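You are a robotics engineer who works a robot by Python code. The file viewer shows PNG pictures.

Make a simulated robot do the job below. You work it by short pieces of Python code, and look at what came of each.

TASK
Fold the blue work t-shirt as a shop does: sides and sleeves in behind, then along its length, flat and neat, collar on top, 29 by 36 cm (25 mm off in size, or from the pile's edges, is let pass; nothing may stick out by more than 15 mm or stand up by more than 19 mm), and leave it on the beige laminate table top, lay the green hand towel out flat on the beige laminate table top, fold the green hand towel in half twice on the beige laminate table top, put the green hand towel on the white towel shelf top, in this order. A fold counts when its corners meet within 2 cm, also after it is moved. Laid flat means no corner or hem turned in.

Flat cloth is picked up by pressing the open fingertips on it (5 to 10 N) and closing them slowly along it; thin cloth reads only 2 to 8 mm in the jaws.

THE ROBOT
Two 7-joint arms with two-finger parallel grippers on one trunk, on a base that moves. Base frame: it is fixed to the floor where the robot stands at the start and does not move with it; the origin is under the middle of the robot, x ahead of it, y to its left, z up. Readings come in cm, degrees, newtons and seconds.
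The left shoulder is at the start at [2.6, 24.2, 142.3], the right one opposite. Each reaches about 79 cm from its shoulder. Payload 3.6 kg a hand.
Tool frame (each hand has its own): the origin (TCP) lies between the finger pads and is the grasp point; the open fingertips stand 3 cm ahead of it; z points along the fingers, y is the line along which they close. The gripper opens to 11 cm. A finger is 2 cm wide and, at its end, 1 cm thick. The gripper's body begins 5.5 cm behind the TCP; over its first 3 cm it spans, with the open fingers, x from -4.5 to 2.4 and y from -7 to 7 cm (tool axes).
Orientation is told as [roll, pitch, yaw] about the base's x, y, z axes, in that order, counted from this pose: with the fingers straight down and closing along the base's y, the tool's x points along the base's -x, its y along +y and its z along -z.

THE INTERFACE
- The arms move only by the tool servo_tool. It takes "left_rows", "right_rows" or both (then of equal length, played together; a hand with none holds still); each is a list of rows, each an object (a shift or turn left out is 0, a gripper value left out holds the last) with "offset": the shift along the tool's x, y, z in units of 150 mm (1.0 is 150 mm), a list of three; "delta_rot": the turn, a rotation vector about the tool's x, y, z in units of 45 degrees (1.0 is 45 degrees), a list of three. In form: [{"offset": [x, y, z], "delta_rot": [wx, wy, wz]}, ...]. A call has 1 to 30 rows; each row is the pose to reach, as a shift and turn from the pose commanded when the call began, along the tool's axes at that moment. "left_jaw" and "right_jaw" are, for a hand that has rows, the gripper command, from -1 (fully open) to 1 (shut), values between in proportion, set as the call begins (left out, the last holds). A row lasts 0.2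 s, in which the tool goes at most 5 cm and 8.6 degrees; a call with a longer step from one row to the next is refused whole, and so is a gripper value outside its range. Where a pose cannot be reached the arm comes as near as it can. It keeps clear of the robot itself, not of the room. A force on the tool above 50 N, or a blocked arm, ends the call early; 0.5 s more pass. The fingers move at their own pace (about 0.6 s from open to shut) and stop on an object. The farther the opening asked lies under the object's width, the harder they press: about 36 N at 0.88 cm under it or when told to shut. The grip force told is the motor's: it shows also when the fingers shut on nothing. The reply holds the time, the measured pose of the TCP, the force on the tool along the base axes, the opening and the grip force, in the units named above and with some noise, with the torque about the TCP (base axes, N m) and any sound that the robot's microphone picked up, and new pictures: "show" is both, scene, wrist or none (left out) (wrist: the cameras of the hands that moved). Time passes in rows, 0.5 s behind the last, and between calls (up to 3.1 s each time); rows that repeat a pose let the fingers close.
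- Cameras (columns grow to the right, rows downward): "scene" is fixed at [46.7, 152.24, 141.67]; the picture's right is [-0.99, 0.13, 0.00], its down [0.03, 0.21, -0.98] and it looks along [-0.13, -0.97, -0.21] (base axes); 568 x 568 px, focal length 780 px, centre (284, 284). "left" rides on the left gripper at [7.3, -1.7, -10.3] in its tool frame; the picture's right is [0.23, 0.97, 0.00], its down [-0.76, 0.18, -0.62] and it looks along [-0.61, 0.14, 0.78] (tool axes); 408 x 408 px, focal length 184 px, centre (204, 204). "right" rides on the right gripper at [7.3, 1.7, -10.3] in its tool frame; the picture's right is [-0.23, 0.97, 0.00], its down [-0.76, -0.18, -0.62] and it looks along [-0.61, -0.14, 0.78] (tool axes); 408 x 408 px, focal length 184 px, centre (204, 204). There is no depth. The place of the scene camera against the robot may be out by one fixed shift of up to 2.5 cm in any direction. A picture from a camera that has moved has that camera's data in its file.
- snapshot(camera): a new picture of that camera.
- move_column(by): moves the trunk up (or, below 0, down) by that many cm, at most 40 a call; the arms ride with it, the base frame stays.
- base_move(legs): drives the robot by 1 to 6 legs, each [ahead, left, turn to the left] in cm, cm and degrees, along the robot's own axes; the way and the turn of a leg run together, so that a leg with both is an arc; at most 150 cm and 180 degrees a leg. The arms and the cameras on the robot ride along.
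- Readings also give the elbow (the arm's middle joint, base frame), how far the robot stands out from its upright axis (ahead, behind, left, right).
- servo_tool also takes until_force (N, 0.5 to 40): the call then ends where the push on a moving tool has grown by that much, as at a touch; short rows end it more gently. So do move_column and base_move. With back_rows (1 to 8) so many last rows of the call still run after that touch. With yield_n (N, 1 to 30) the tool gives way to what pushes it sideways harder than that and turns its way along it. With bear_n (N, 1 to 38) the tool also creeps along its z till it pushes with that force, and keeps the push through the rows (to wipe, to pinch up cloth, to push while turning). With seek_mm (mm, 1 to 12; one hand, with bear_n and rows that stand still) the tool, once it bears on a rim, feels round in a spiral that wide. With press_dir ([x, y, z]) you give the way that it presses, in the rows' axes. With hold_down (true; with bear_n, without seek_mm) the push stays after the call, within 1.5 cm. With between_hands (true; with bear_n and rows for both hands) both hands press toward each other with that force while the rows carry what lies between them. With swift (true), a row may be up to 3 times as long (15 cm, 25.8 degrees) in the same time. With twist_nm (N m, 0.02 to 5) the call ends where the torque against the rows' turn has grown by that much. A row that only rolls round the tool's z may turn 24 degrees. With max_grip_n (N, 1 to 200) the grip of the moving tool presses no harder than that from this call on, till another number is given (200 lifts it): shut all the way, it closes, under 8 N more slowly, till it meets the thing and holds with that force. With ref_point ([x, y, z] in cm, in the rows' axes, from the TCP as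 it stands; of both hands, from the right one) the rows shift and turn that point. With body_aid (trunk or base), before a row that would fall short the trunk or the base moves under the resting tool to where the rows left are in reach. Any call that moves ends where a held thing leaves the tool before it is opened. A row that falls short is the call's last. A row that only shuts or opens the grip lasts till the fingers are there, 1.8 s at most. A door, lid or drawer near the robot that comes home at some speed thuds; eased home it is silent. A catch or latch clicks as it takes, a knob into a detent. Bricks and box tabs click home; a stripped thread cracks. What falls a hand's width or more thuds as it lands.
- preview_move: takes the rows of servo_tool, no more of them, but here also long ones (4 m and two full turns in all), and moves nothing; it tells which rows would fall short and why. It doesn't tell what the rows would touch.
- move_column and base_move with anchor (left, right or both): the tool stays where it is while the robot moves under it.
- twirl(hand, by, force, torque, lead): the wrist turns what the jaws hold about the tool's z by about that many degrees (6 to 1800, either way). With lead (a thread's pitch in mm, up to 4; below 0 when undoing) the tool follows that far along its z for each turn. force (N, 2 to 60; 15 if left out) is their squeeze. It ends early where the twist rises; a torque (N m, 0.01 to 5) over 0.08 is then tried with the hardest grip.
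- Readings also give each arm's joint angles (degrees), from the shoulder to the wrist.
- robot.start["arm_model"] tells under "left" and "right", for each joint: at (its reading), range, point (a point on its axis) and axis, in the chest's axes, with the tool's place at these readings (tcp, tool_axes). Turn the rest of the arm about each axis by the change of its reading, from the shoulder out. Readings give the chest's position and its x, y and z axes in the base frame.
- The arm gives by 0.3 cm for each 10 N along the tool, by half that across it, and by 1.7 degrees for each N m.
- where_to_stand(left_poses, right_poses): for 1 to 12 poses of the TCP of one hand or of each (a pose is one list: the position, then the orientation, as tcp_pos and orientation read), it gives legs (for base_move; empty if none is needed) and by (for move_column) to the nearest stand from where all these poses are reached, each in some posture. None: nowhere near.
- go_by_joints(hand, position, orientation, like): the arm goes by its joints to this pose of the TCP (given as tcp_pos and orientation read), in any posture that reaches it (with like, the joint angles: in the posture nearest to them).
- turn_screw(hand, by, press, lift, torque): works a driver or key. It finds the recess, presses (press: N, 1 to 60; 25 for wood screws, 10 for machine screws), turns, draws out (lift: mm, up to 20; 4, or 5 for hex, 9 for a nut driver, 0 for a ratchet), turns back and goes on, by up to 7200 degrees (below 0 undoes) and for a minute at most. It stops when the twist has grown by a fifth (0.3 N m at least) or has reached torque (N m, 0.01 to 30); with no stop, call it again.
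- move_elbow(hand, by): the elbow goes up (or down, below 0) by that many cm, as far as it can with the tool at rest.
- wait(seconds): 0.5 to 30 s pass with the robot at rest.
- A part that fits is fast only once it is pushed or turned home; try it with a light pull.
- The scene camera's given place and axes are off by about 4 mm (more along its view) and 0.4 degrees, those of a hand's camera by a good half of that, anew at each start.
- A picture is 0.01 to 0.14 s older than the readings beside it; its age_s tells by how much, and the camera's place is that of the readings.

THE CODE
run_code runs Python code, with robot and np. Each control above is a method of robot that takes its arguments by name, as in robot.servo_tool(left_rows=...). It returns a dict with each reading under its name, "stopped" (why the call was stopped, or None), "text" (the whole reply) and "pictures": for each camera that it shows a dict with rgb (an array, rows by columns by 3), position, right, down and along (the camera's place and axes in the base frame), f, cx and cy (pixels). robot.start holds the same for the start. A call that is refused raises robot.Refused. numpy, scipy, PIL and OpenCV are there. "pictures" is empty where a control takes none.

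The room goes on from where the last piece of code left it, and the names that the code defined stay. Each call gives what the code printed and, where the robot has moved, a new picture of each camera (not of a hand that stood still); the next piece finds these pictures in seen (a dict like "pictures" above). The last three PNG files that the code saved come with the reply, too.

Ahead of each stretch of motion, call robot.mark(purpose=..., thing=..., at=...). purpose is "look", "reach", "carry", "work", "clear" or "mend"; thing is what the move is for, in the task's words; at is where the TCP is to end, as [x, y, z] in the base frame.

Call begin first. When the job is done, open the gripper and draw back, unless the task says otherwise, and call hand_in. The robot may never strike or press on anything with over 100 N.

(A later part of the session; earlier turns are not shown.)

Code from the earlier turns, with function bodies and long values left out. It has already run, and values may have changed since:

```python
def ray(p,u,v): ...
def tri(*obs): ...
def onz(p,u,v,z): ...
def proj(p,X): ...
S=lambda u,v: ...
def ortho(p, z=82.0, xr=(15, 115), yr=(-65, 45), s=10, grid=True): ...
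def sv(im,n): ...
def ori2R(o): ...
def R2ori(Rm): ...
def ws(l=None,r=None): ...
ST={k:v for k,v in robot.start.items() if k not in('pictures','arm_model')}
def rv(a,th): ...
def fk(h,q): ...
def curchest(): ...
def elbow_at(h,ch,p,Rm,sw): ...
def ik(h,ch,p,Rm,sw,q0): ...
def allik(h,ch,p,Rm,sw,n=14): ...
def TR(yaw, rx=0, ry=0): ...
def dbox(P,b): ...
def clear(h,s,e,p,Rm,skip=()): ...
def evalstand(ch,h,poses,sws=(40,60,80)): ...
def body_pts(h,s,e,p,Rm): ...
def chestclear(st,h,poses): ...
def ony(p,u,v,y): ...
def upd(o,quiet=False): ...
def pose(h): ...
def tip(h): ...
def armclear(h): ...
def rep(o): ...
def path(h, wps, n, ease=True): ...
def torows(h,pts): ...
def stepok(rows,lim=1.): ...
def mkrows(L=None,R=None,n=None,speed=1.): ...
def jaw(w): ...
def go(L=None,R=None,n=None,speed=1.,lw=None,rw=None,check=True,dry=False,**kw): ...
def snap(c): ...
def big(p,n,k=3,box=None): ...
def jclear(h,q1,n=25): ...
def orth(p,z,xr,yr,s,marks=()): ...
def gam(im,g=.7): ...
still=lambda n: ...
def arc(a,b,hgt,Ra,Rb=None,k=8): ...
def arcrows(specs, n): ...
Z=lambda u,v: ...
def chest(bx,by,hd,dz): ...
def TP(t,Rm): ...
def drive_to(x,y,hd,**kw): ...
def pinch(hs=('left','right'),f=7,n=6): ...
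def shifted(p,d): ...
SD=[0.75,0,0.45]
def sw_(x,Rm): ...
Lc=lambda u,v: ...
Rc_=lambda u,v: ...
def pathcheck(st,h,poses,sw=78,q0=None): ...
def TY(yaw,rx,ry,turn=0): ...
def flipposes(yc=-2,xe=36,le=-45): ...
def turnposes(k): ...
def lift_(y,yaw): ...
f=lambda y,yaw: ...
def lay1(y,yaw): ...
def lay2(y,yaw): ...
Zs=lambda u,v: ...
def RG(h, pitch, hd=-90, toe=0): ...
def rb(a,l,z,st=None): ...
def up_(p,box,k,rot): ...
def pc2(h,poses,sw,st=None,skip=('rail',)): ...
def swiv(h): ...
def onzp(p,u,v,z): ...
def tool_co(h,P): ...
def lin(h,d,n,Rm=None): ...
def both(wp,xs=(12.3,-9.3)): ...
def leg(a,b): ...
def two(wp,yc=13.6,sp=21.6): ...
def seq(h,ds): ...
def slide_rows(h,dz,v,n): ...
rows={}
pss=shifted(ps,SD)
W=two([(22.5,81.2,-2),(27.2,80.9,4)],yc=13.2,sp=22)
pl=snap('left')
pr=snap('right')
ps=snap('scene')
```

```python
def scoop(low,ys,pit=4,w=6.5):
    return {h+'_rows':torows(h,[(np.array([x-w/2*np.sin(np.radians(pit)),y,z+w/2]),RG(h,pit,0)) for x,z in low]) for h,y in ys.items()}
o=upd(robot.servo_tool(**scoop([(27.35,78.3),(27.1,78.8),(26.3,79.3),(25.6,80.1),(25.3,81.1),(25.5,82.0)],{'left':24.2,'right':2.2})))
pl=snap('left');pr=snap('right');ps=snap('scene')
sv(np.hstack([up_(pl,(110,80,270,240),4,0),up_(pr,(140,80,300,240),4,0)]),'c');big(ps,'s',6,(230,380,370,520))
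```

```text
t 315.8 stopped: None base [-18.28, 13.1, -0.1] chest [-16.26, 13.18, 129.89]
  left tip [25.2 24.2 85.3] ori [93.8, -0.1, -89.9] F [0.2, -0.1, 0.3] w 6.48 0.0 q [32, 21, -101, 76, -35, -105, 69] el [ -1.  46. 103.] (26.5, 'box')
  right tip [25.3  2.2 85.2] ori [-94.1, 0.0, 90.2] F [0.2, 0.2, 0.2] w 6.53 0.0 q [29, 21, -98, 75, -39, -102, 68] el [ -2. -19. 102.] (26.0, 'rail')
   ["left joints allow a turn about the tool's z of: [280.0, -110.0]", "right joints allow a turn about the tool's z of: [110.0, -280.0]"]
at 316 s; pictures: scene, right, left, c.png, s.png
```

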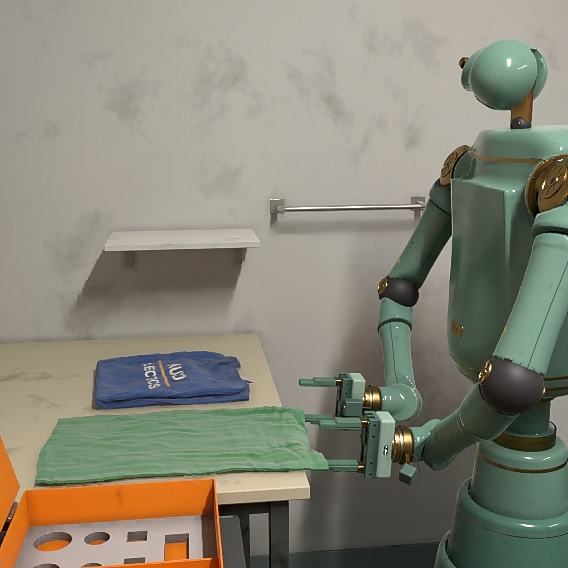

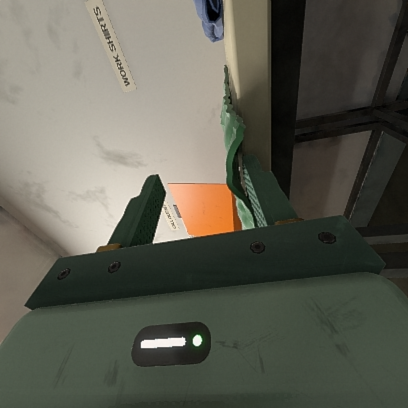

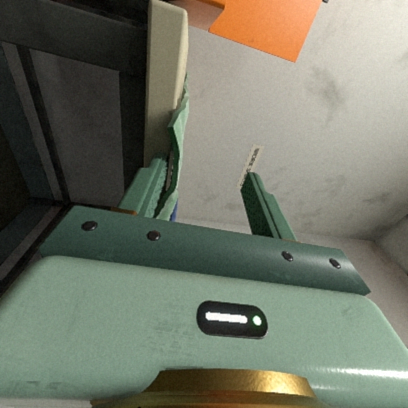

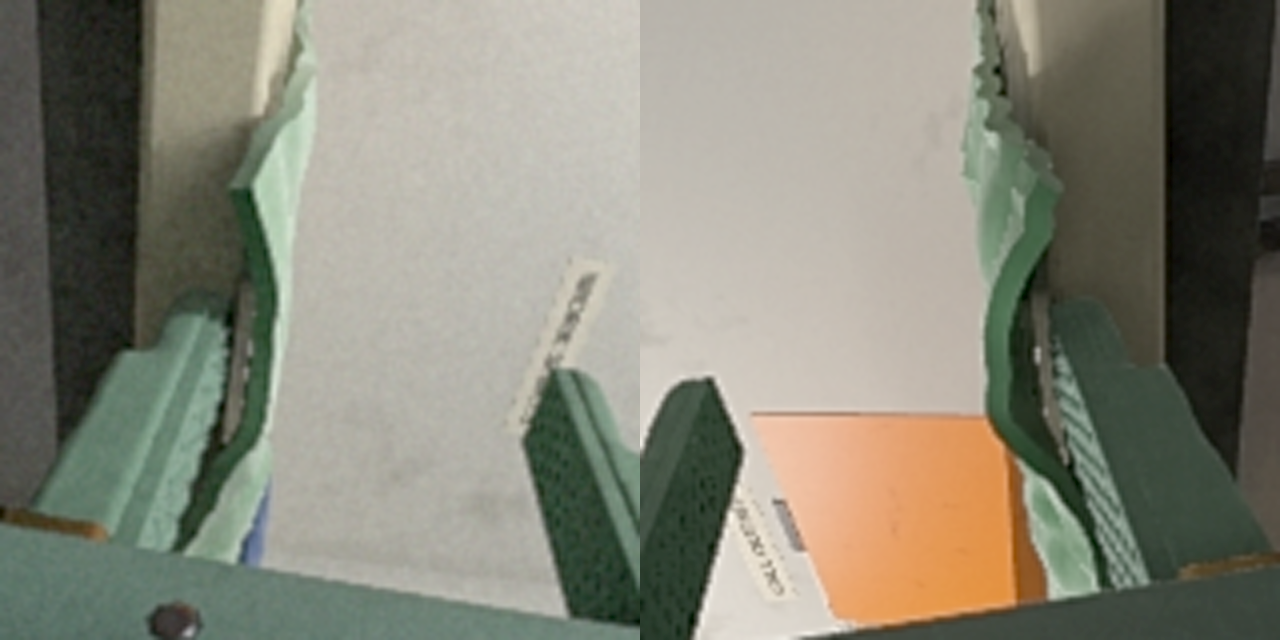

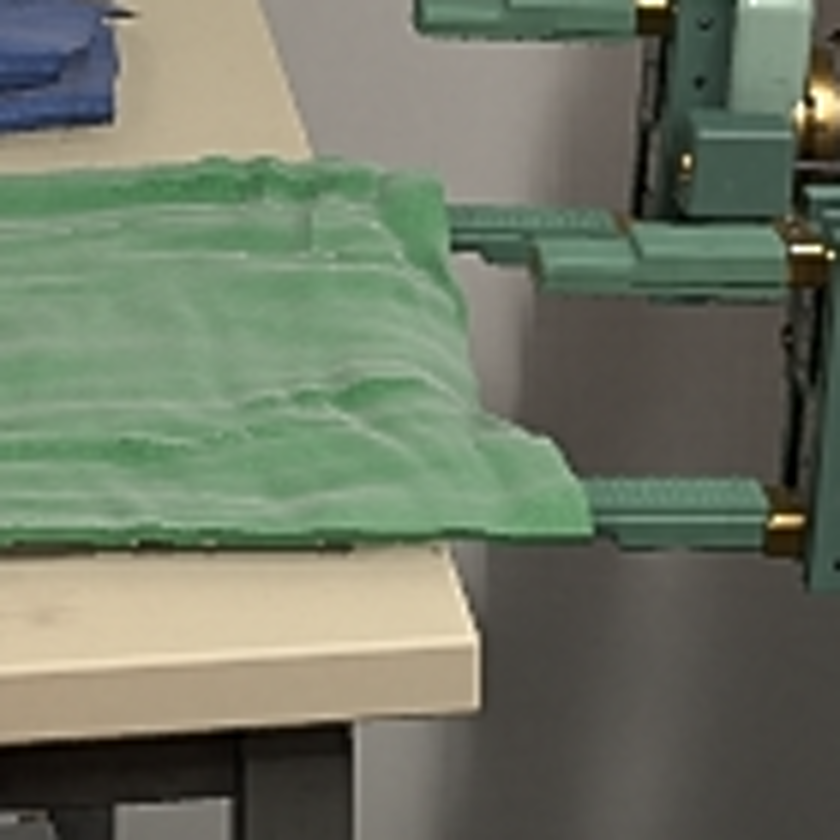

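```python
o=upd(robot.servo_tool(left_rows=seq('left',[[0,0,-1.1],[.1,0,-2.0],[.1,0,-2.3],[.1,0,-2.3]]),right_rows=seq('right',[[0,0,-1.1],[.1,0,-2.0],[.1,0,-2.3],[.1,0,-2.3]]),left_jaw=1,right_jaw=1,max_grip_n=20))
pl=snap('left');pr=snap('right');ps=snap('scene');pss=shifted(ps,SD)
sv(np.hstack([up_(pl,(130,80,290,240),4,0),up_(pr,(120,80,280,240),4,0)]),'c');big(ps,'s',4,(20,380,370,520))
for h,w in(('left',24.2),('right',2.2)):
    P=[([23,w,88],RG(h,-15,0)),([20,w,95],RG(h,-42,0)),([19.5,w,98.5],RG(h,-58,0))]
    print(pc2(h,[TP(*x) for x in path(h,P,6)],swiv(h)),chestclear((-18.3,13.1,0,-12.5),h,[TP(*P[-1])]))
```

```text
t 317.3 stopped: None base [-18.28, 13.1, -0.1] chest [-16.28, 13.18, 129.9]
  left tip [25.3 24.1 83. ] ori [94.0, -0.1, -89.8] F [0.3, -0.4, 0.7] w 2.97 0.1 q [30, 17, -101, 68, -36, -104, 73] el [ -1.  44. 102.] (26.4, 'box')
  right tip [25.4  2.2 83. ] ori [-94.0, 0.0, 90.1] F [0.2, 0.2, 0.5] w 3.16 0.3 q [28, 18, -98, 68, -41, -101, 72] el [ -2. -18. 102.] (27.6, 'rail')
   ["left joints allow a turn about the tool's z of: [280.0, -110.0]", "right joints allow a turn about the tool's z of: [110.0, -280.0]"]
[(48, 'j3:45', 't11', [0, 47, 104]), (42, 'j4:41', 't13', [1, 50, 106]), (35, 'j4:25', 't17', [3, 52, 108]), (31, 'j4:14', 't21', [4, 53, 110]), (29, 'j4:10', 't24', [6, 53, 112]), (29, 'j4:10', 't26', [7, 53, 113])] 6.4
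[(48, 'j2:47', 't11', [-1, -21, 103]), (42, 'j4:41', 't13', [0, -24, 105]), (35, 'j4:25', 't17', [2, -26, 108]), (31, 'j4:14', 't21', [3, -27, 109]), (29, 'j4:10', 's21', [5, -27, 111]), (29, 'j4:10', 's20', [6, -26, 112])] 6.4
at 318 s; pictures: scene, right, left, c.png, s.png
```

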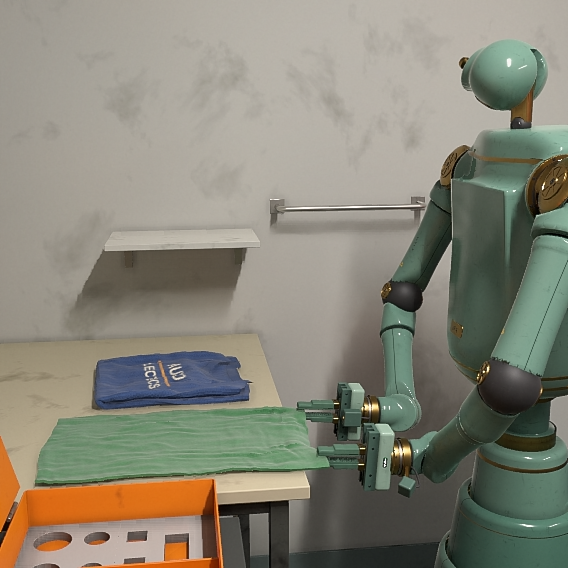

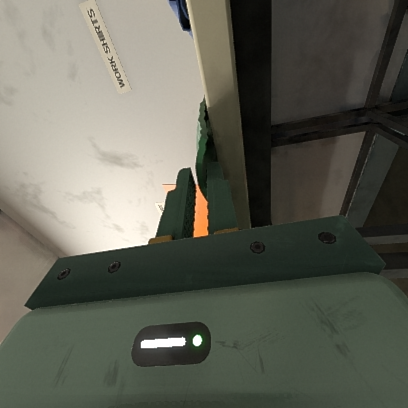

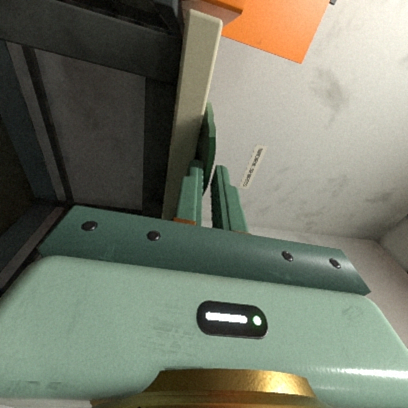

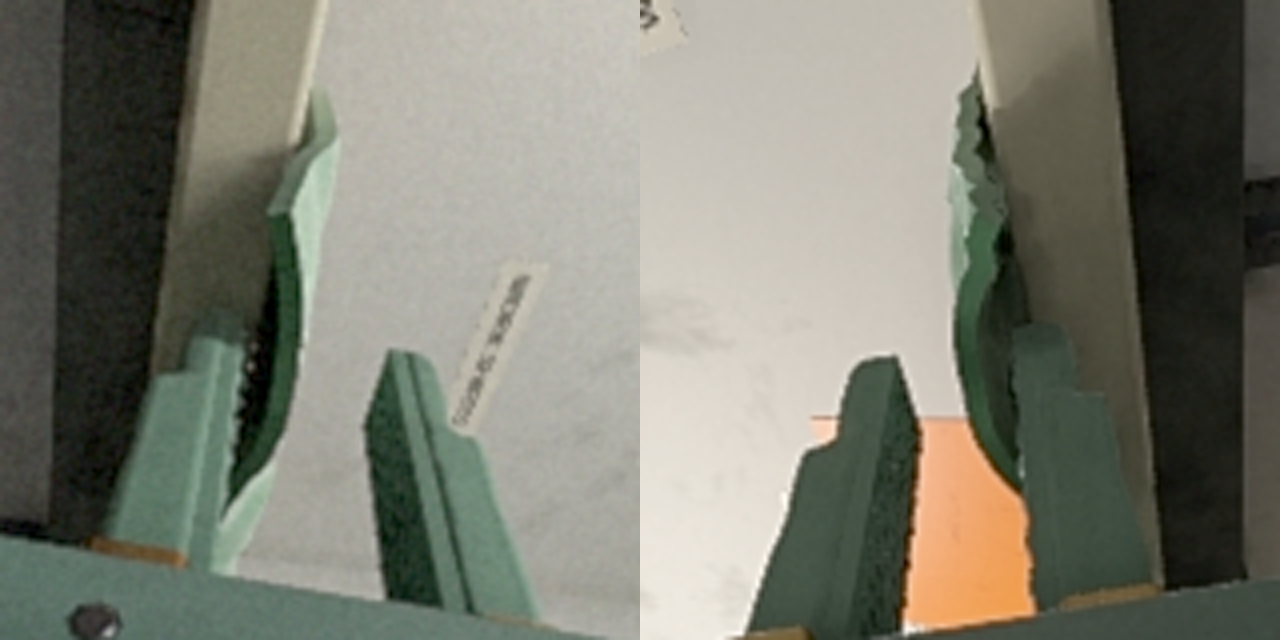

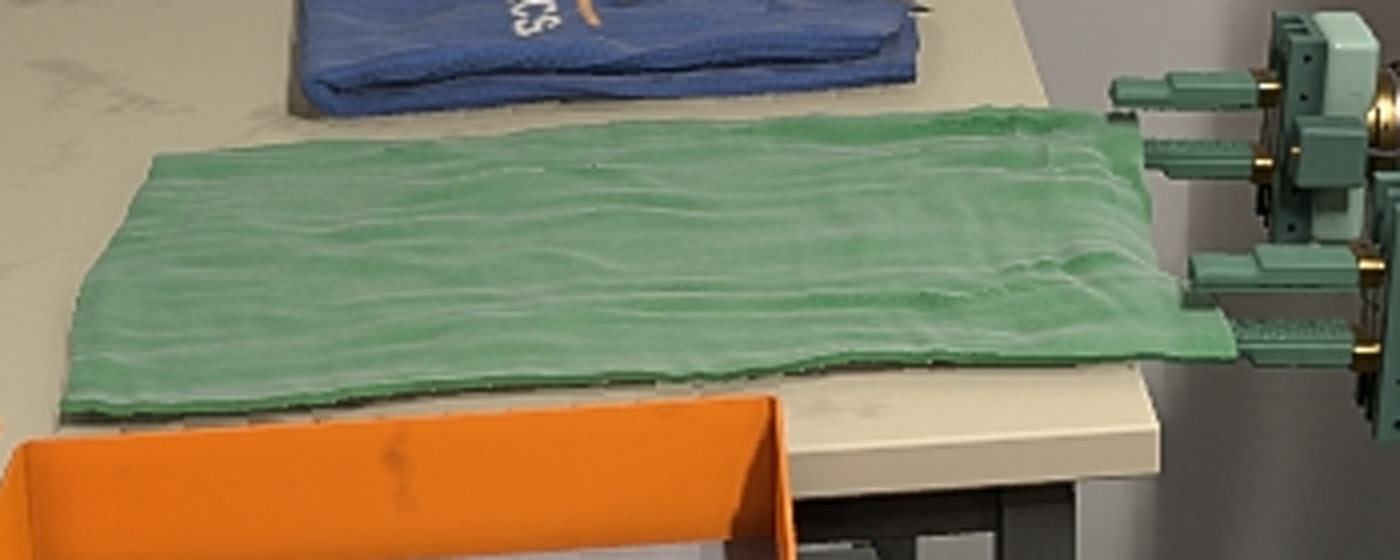

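```python
o=robot.snapshot(camera='scene');print(o['text'][:600]);ps=o['pictures']['scene'];pss=shifted(ps,SD)
pl=snap('left');pr=snap('right')
sv(np.hstack([up_(pl,(150,90,270,240),5,0),up_(pr,(140,90,260,240),5,0)]),'c');big(ps,'s',8,(250,390,370,490))
```

```text
taken
at 319 s; pictures: c.png, s.png
```

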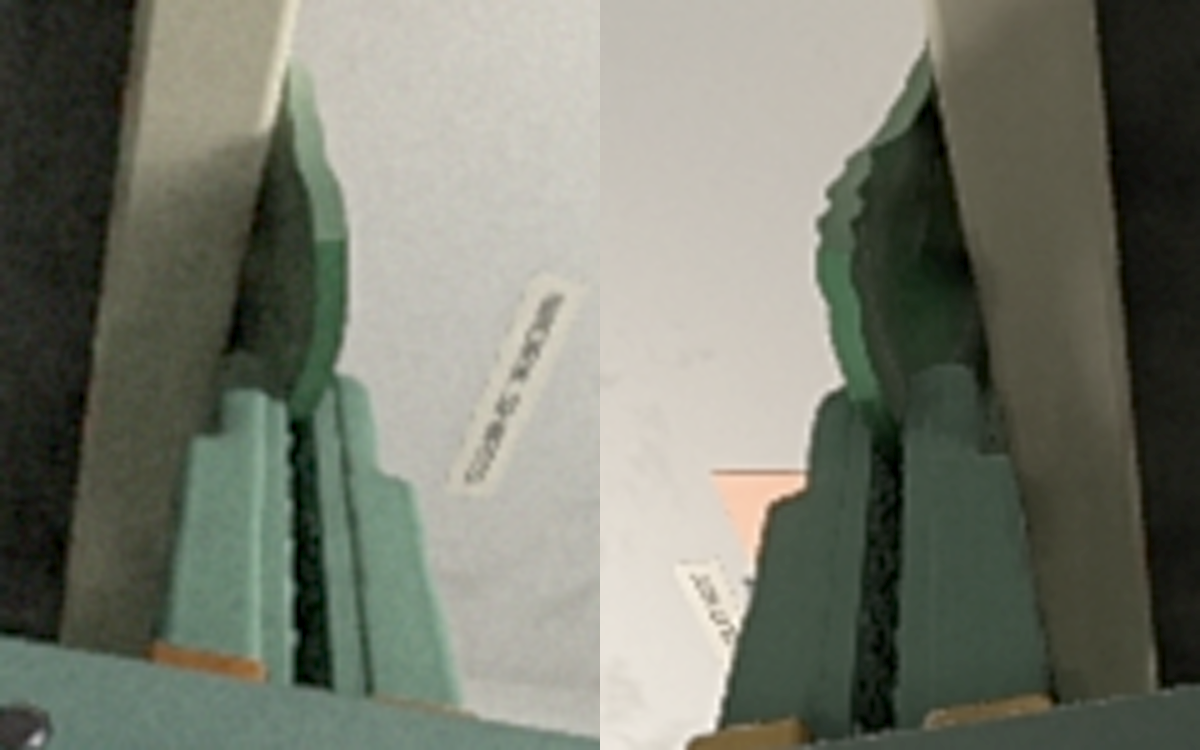

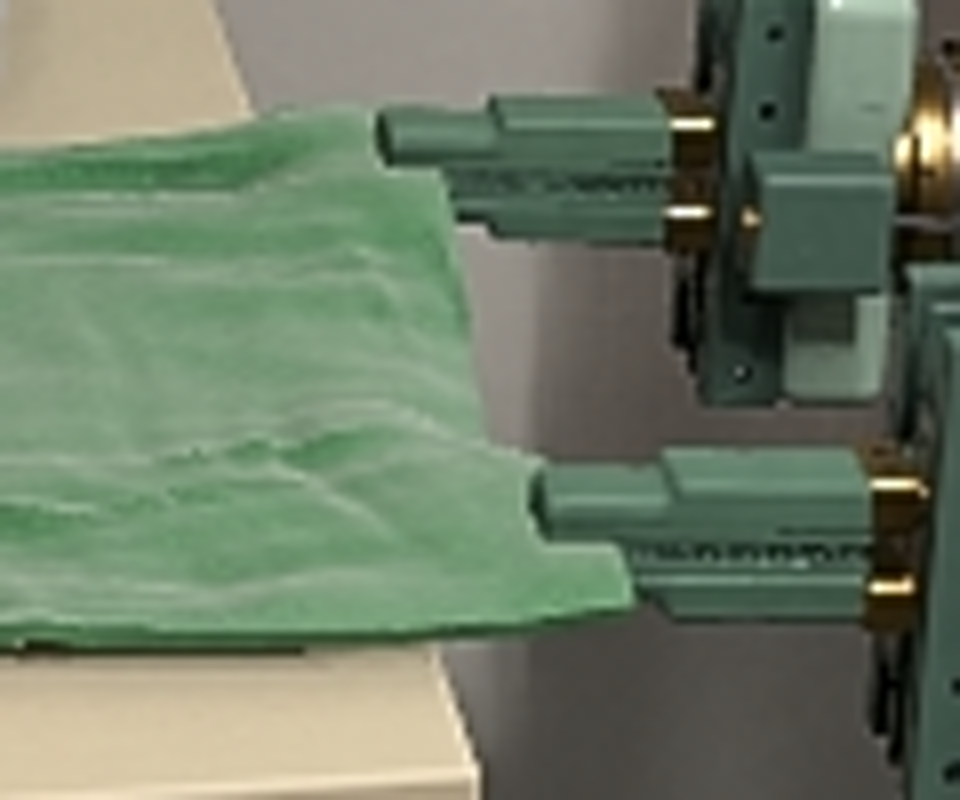

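```python
robot.mark(purpose='work',thing='green hand towel',at=[56,24.2,87.5])
W=two([(23,88,-15),(20,95,-42),(19.3,98.8,-58)],yc=13.2,sp=22)
o=go(**W,n=12)
ps=snap('scene');big(ps,'s',3,(20,330,400,520))
sv(orth(shifted(ps,SD),82.5,(20,70),(-10,40),16),'o')
```

```text
t 321.4 stopped: None base [-18.28, 13.1, -0.1] chest [-16.24, 13.2, 129.89]
  left tip [19.3 24.3 98.8] ori [32.2, 0.0, -90.4] F [0.1, -0.3, 0.0] w 0.3 21.9 q [39, 31, -64, 135, 68, -137, 34] el [  3.  51. 107.] (34.0, 'box')
  right tip [19.3  2.2 98.8] ori [-32.0, 0.2, 89.7] F [0.6, 0.2, -0.1] w 0.32 18.3 q [31, 26, -57, 135, 66, -142, 30] el [  1. -23. 105.] (22.6, 'rail')
   ["left joints allow a turn about the tool's z of: [250.0, -160.0]", "right joints allow a turn about the tool's z of: [130.0, -250.0]"]
at 322 s; pictures: scene, right, left, s.png, o.png
```

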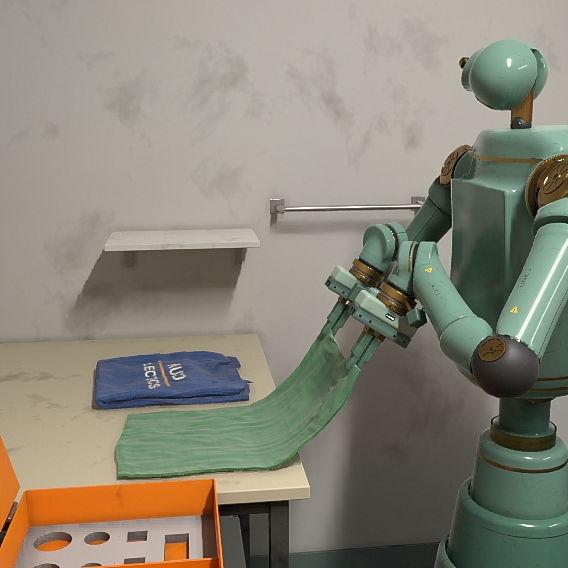

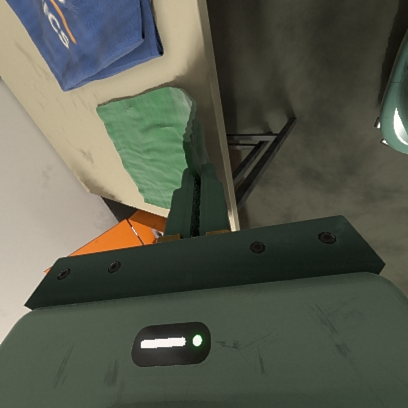

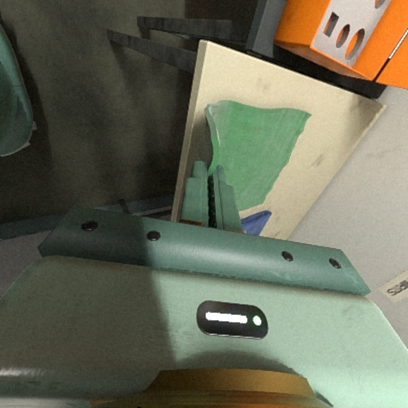

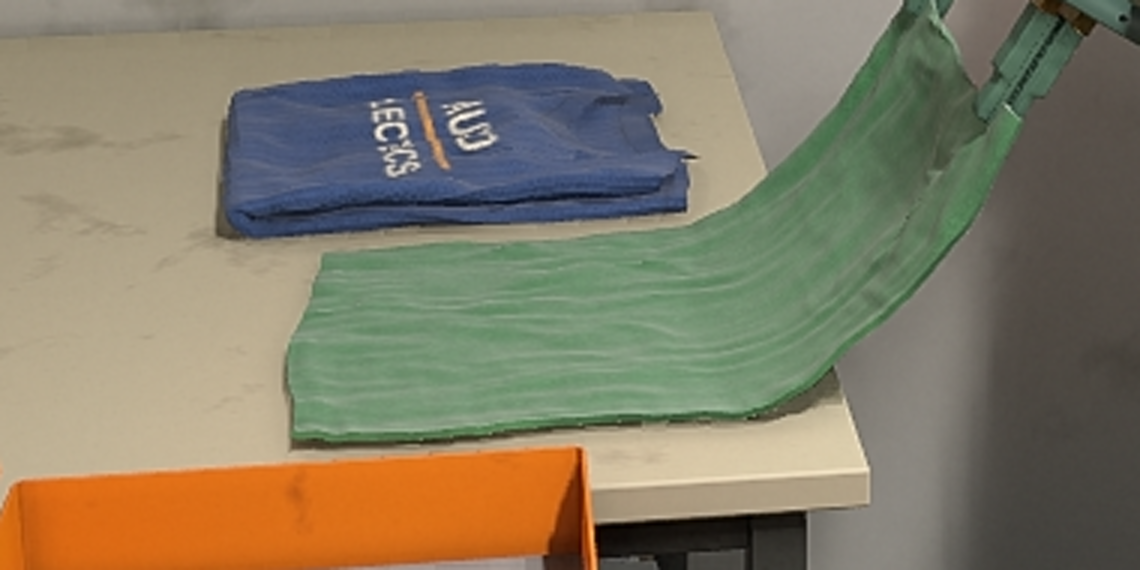

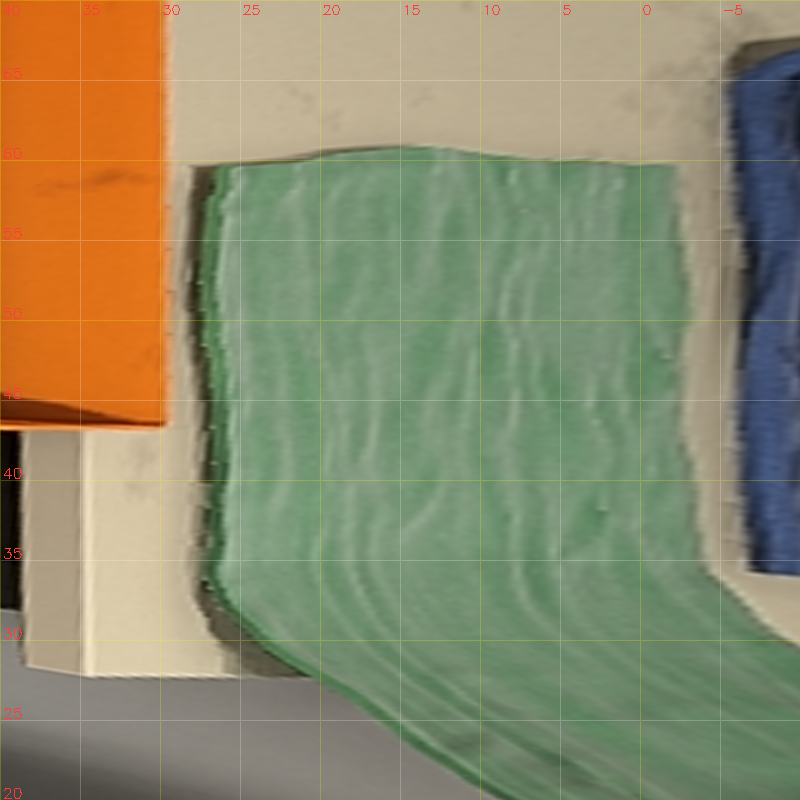

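```python
o=drive_to(5.5,13.1,0)
if o['stopped'] is None: o=upd(robot.move_column(by=-11.5,anchor='both'))
ps=snap('scene');big(ps,'s',4,(60,330,340,520))
```

```text
t 324.8 stopped: None base [4.79, 12.99, 0.1] chest [7.2, 13.22, 129.9]
  left tip [42.8 24.3 98.8] ori [32.3, 0.0, -90.3] F [0.1, -0.2, -0.2] w 0.3 22.4 q [39, 31, -64, 135, 68, -137, 34] el [ 26.  51. 107.] (21.8, 'box')
  right tip [42.8  2.3 98.8] ori [-32.2, 0.2, 89.8] F [0.0, 0.2, 0.0] w 0.32 18.3 q [31, 26, -57, 135, 66, -142, 30] el [ 24. -23. 105.] (11.9, 'shelf')
t 327.6 stopped: None base [4.79, 12.99, 0.1] chest [9.0, 13.21, 122.74]
  left tip [42.8 24.3 98.9] ori [32.2, 0.2, -90.4] F [-0.1, -0.2, 0.4] w 0.3 21.9 q [60, 30, -69, 143, 106, -160, 67] el [ 34.  51. 106.] (17.6, 'box')
  right tip [42.9  2.3 98.9] ori [-32.0, 0.2, 89.6] F [0.0, 0.0, 0.5] w 0.32 18.9 q [60, 30, -69, 143, 108, -164, 71] el [ 34. -24. 106.] (9.7, 'shelf')
   ['left hand out of reach, approached as far as the arm can: row 1']
at 328 s; pictures: scene, right, left, s.png
```

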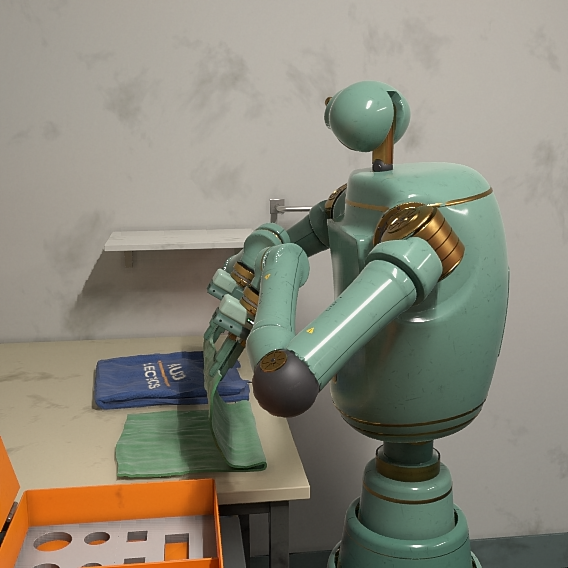

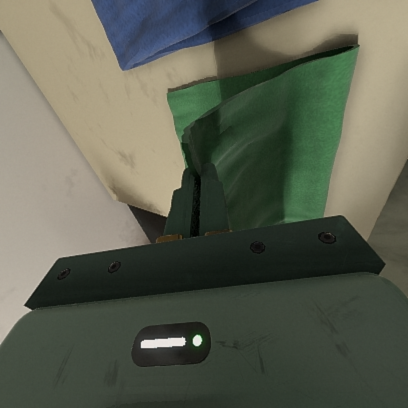

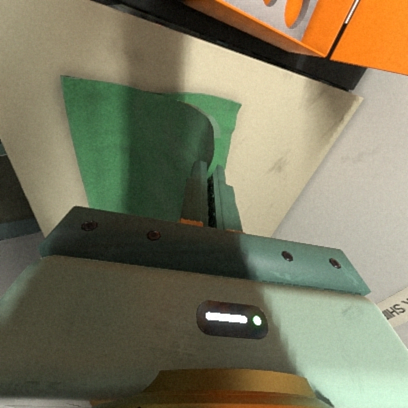

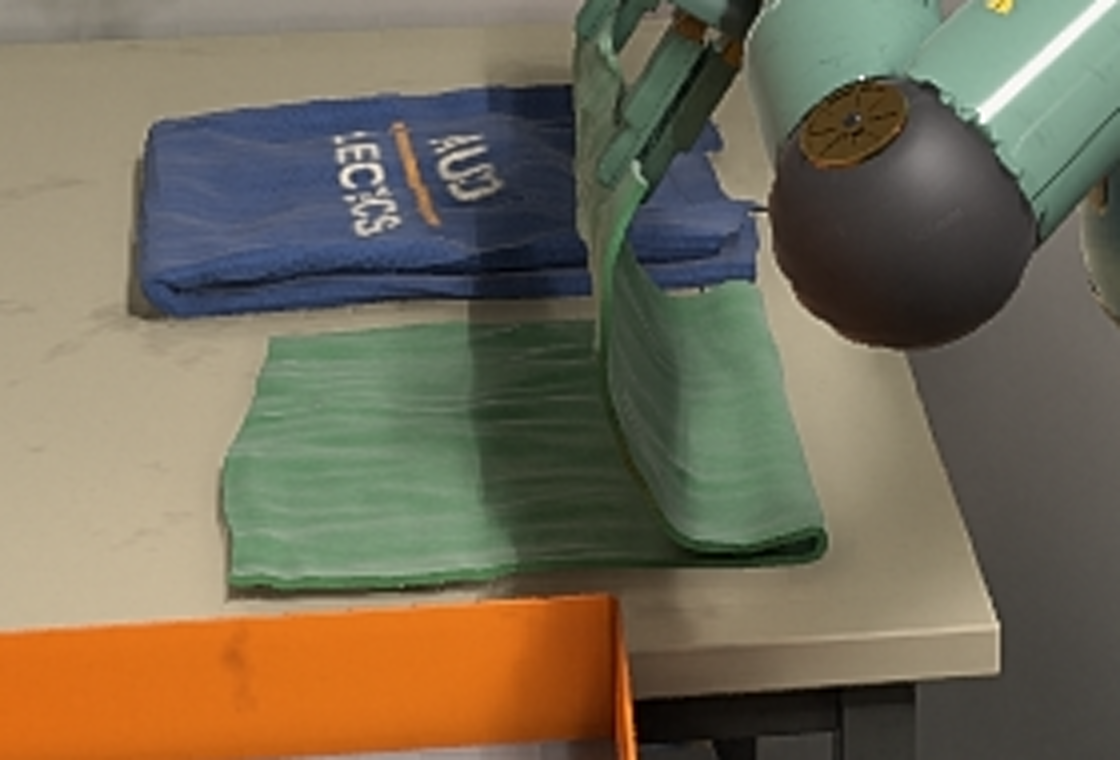

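```python
W=two([(48,95.3,-78),(53.5,89.5,-96),(56.6,85.8,-106)],yc=13.0,sp=22)
o=go(**W,n=14)
pl=snap('left');pr=snap('right');ps=snap('scene');pss=shifted(ps,SD)
big(ps,'s',5,(70,370,300,500))
sv(np.hstack([orth(pl,82.6,(48,66),(17,33),36),orth(pr,82.6,(48,66),(-8,8),36)]),'o')
```

```text
t 330.8 stopped: None base [4.79, 12.99, 0.1] chest [9.01, 13.21, 122.66]
  left tip [56.6 23.9 85.8] ori [-15.7, -0.4, -90.0] F [-0.4, -0.5, 0.3] w 0.3 21.5 q [63, 8, -52, 57, 106, -136, -1] el [ 38.  39. 107.] (9.6, 'lid')
  right tip [56.6  2.1 85.8] ori [15.7, 0.0, 90.1] F [0.0, 0.2, 0.1] w 0.32 18.3 q [63, 8, -52, 58, 106, -138, 0] el [ 38. -13. 106.] (20.2, 'shelf')
   ["left joints allow a turn about the tool's z of: [170.0, -180.0]", "right joints allow a turn about the tool's z of: [180.0, -170.0]"]
at 331 s; pictures: scene, right, left, s.png, o.png
```

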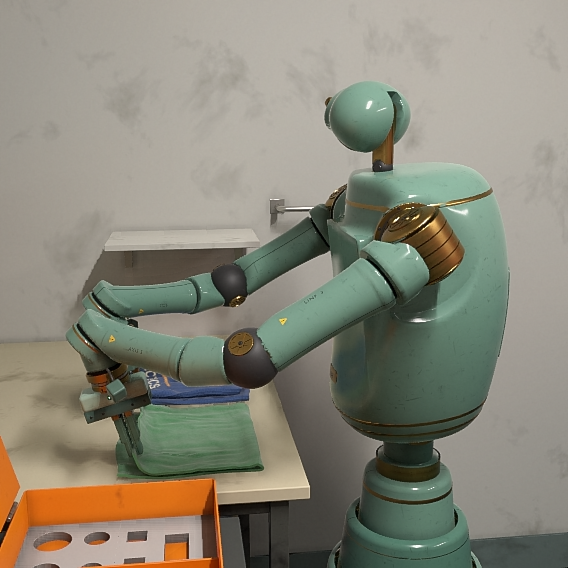

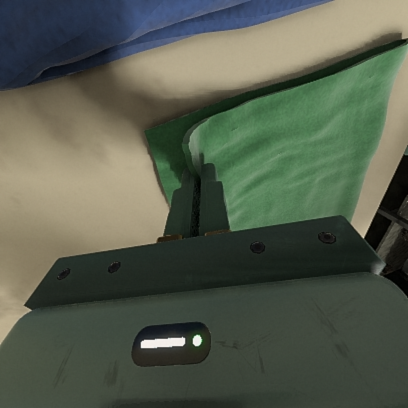

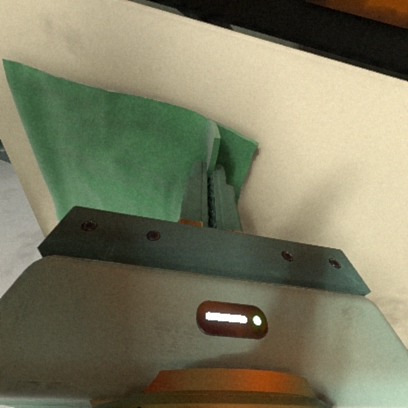

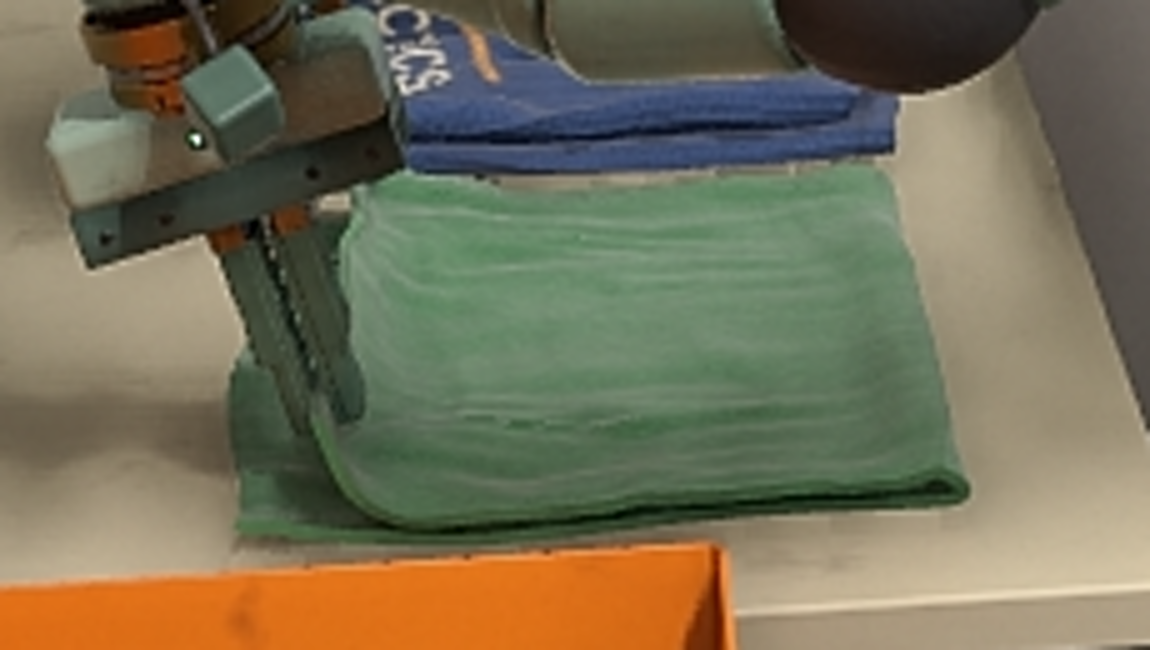

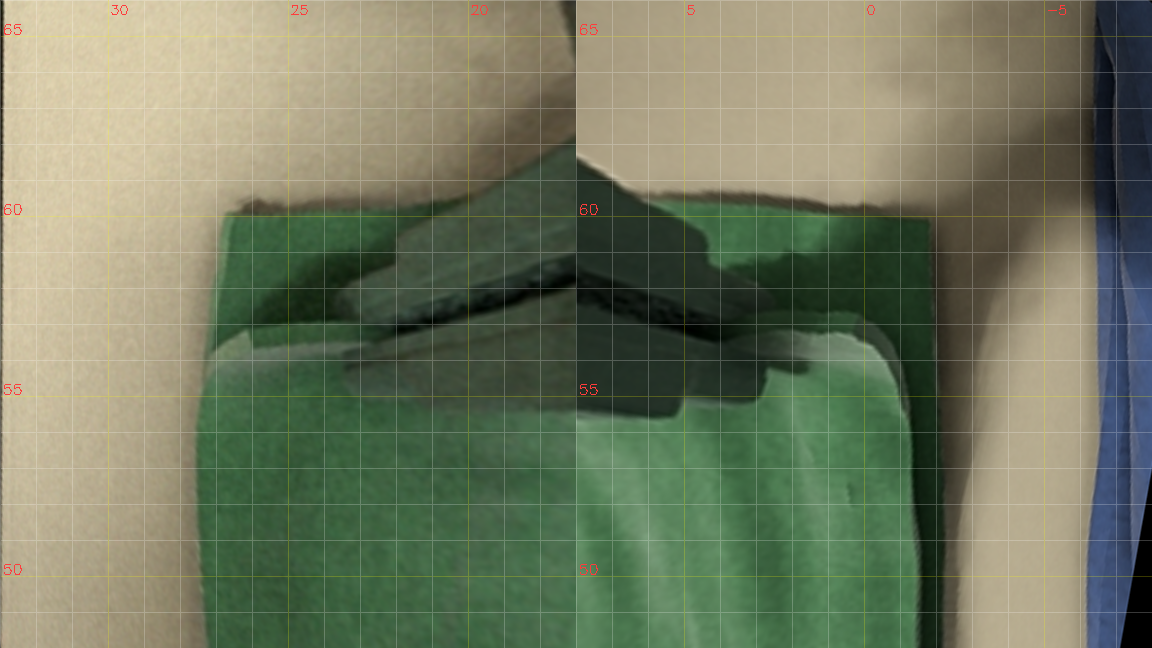

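```python
W=two([(57.7,84.0,-107)],yc=12.55,sp=21.9)
o=go(**W,n=4)
robot.mark(purpose='clear',thing='green hand towel',at=[54,23.5,97])
W=two([(58.0,85,-107),(57.5,88,-102),(53,95,-90)],yc=12.55,sp=21.9)
o=go(**W,n=8,lw=6,rw=6,max_grip_n=200)
pl=snap('left');pr=snap('right');ps=snap('scene');pss=shifted(ps,SD)
big(ps,'s',5,(70,370,300,500))
sv(np.hstack([orth(pl,82.9,(30,66),(12,33),24),orth(pr,82.9,(30,66),(-8,13),24)]),'o')
```

```text
t 332.1 stopped: None base [4.79, 12.99, 0.1] chest [9.05, 13.22, 122.66]
  left tip [57.7 23.5 84. ] ori [-17.0, 0.1, -90.0] F [-0.5, 0.0, 0.8] w 0.3 21.8 q [65, 3, -51, 45, 99, -131, -10] el [ 38.  37. 108.] (9.0, 'lid')
  right tip [57.7  1.6 84. ] ori [17.4, 0.2, 90.0] F [0.0, 0.4, 0.3] w 0.32 18.3 q [64, 4, -50, 46, 100, -132, -10] el [ 38. -11. 107.] (22.1, 'shelf')
   ["left joints allow a turn about the tool's z of: [160.0, -180.0]", "right joints allow a turn about the tool's z of: [180.0, -160.0]"]
t 334.3 stopped: None base [4.79, 12.99, 0.1] chest [9.06, 13.21, 122.64]
  left tip [53.  23.5 95. ] ori [-0.2, 0.2, -89.9] F [0.0, -0.4, 0.2] w 5.97 0.0 q [66, 21, -59, 96, 118, -142, 27] el [ 38.  46. 109.] (15.9, 'lid')
  right tip [53.   1.5 95. ] ori [-0.3, -0.4, 90.2] F [0.3, -0.3, 0.0] w 5.97 0.1 q [65, 24, -58, 98, 117, -141, 25] el [ 37. -21. 109.] (11.9, 'shelf')
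   ["left joints allow a turn about the tool's z of: [210.0, -160.0]", "right joints allow a turn about the tool's z of: [160.0, -210.0]"]
at 334 s; pictures: scene, right, left, s.png, o.png
```

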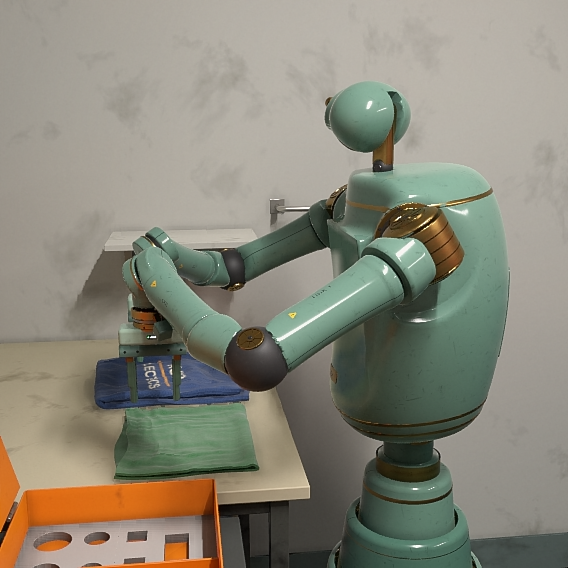

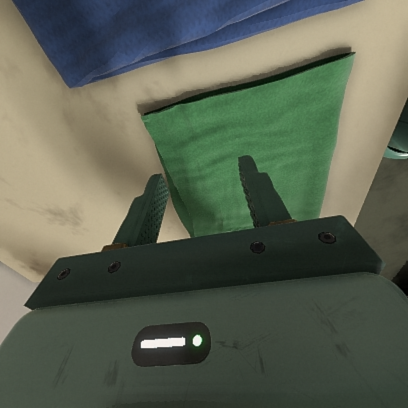

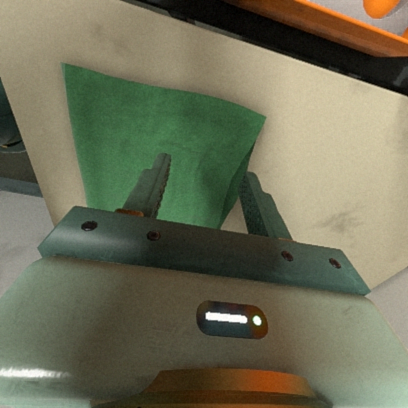

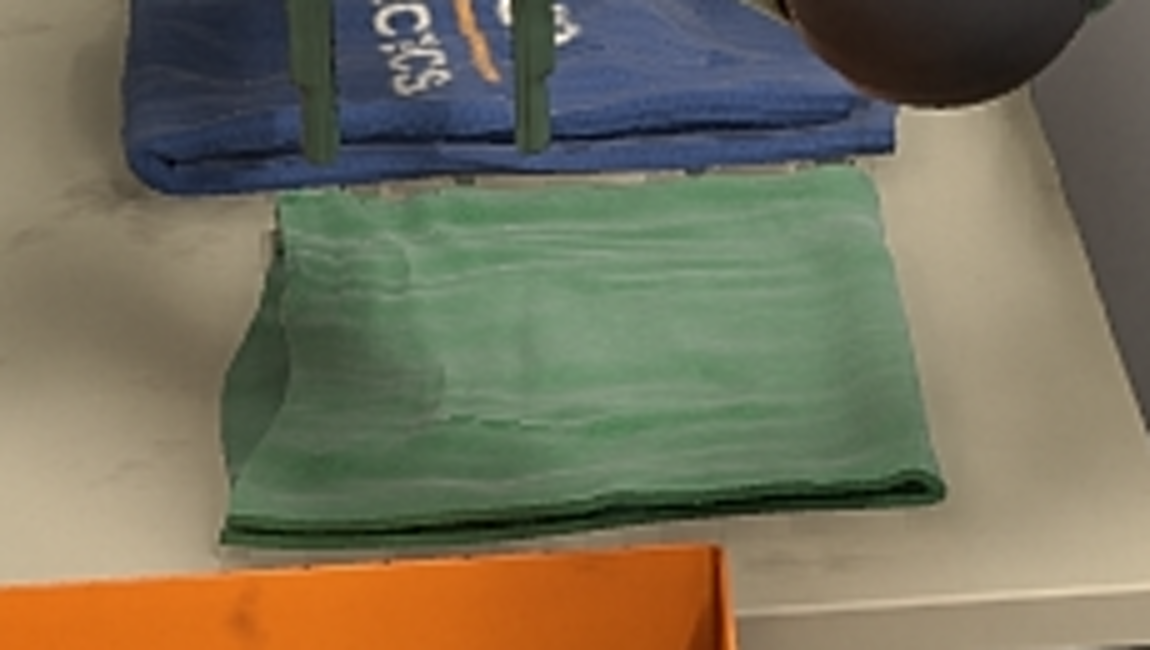

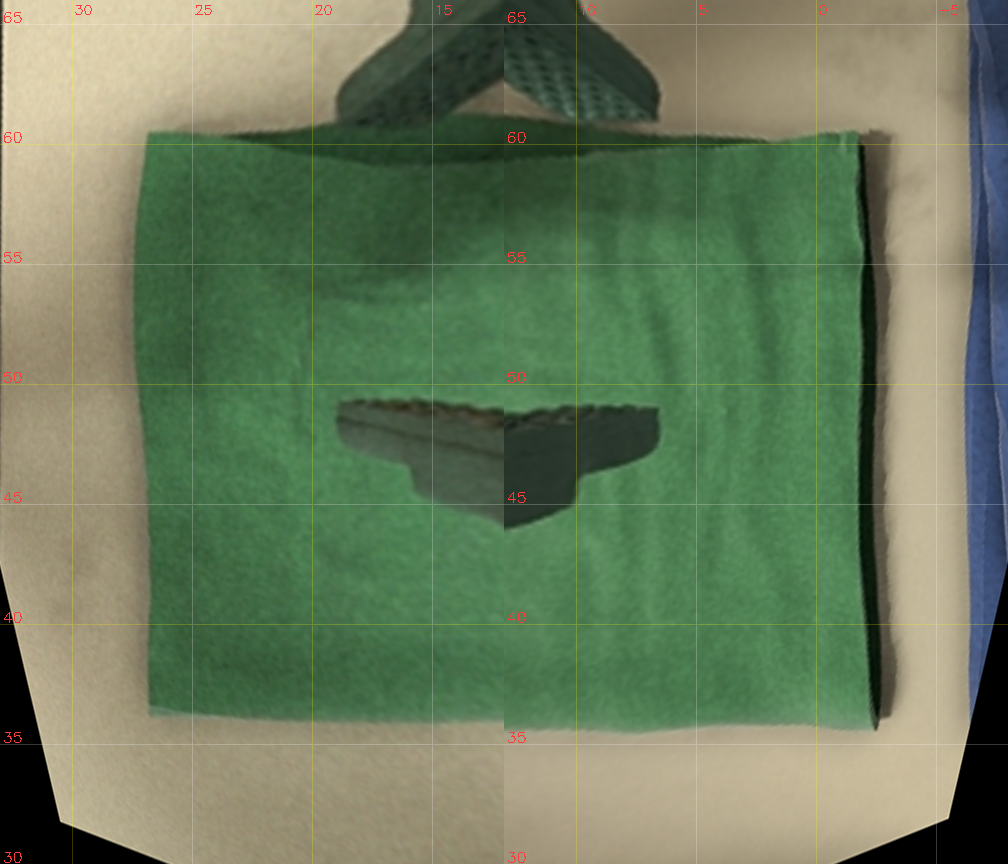

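```python
robot.mark(purpose='reach',thing='green hand towel',at=[48.2,12.5,86])
o=go(L=[([48,31,97],TR(270))],R=[([49,10,90],TR(90)),([48.2,12.5,83.5],TR(90))],n=9,rw=9)
o=upd(robot.servo_tool(right_rows=still(6),bear_n=9));print(ST['right_moment'])
```

```text
t 336.5 stopped: None base [4.79, 12.99, 0.1] chest [9.05, 13.23, 122.62]
  left tip [48. 31. 97.] ori [-0.1, 0.0, -89.9] F [-0.1, -0.3, 0.3] w 5.97 0.0 q [68, 39, -61, 114, 125, -136, 28] el [ 34.  55. 111.] (17.3, 'lid')
  right tip [48.2 12.6 83.4] ori [0.0, 0.3, 90.1] F [0.4, -0.4, 0.4] w 8.99 0.1 q [51, 7, -62, 88, 89, -130, 21] el [ 34. -12. 101.] (19.3, 'box')
   ["left joints allow a turn about the tool's z of: [210.0, -160.0]", "right joints allow a turn about the tool's z of: [150.0, -190.0]"]
t 338.0 stopped: None base [4.79, 12.99, 0.1] chest [8.96, 13.2, 122.63]
  left tip [48. 31. 97.] ori [-0.2, 0.1, -89.9] F [-0.1, -0.3, 0.0] w 5.97 0.0 q [68, 39, -61, 114, 125, -136, 28] el [ 34.  55. 111.] (17.4, 'lid')
  right tip [48.2 12.6 82.5] ori [0.0, 0.2, 90.1] F [-0.7, -0.7, 8.9] w 8.99 0.1 q [50, 7, -62, 87, 87, -128, 19] el [ 33. -12. 101.] (18.8, 'box')
   ["right joints allow a turn about the tool's z of: [160.0, -190.0]"]
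[-0.03, 0.2, 0.02]
at 338 s; pictures: scene, right, left
```

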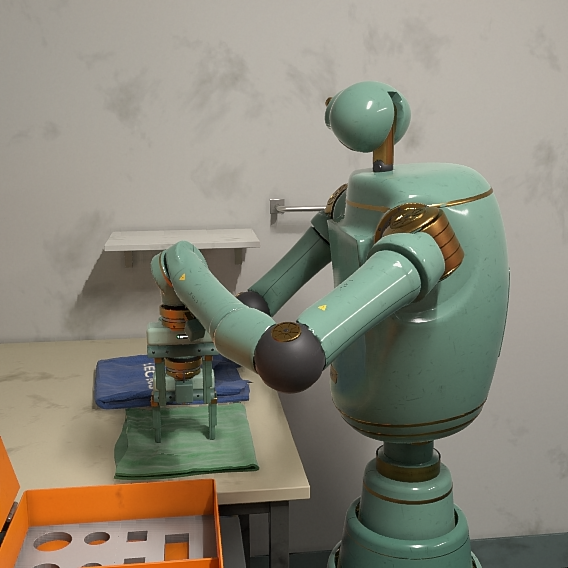

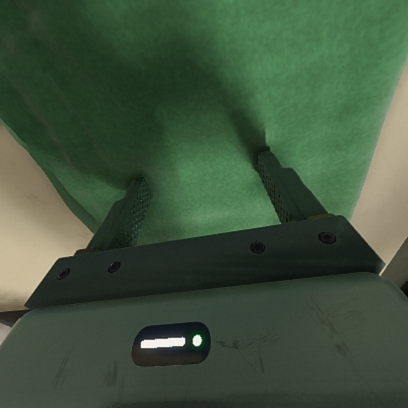

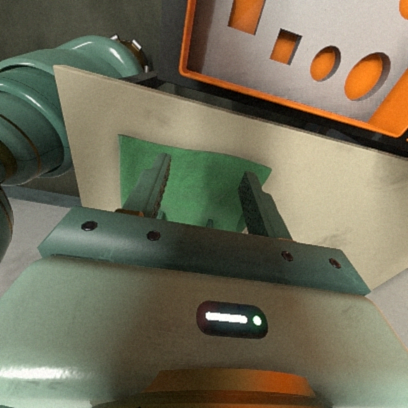

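```python
robot.mark(purpose='work',thing='green hand towel',at=[39,13.5,85.5])
z=tip('right')[2]
o=go(R=[([43.5,14.0,z],TR(118))],n=8,bear_n=9);print(ST['right_moment'])
pl=snap('left');ps=snap('scene');pss=shifted(ps,SD)
sv(np.hstack([orth(pss,82.9,(20,68),(-10,38),14),orth(pl,82.9,(20,68),(-10,38),14)]),'o')
```

```text
t 340.0 stopped: None base [4.79, 12.99, 0.1] chest [9.02, 13.21, 122.62]
  left tip [48. 31. 97.] ori [-0.2, 0.1, -89.9] F [-0.2, -0.3, 0.2] w 5.97 0.0 q [68, 39, -61, 114, 125, -136, 28] el [ 34.  55. 112.] (17.4, 'lid')
  right tip [43.6 14.  82.5] ori [-0.1, 0.2, 117.6] F [2.9, -1.0, 9.6] w 8.96 0.0 q [48, 8, -67, 96, 89, -130, 1] el [ 33. -12. 100.] (15.8, 'box')
   ["right joints allow a turn about the tool's z of: [170.0, -170.0]"]
[-0.07, 0.09, -0.01]
at 340 s; pictures: scene, right, o.png
```

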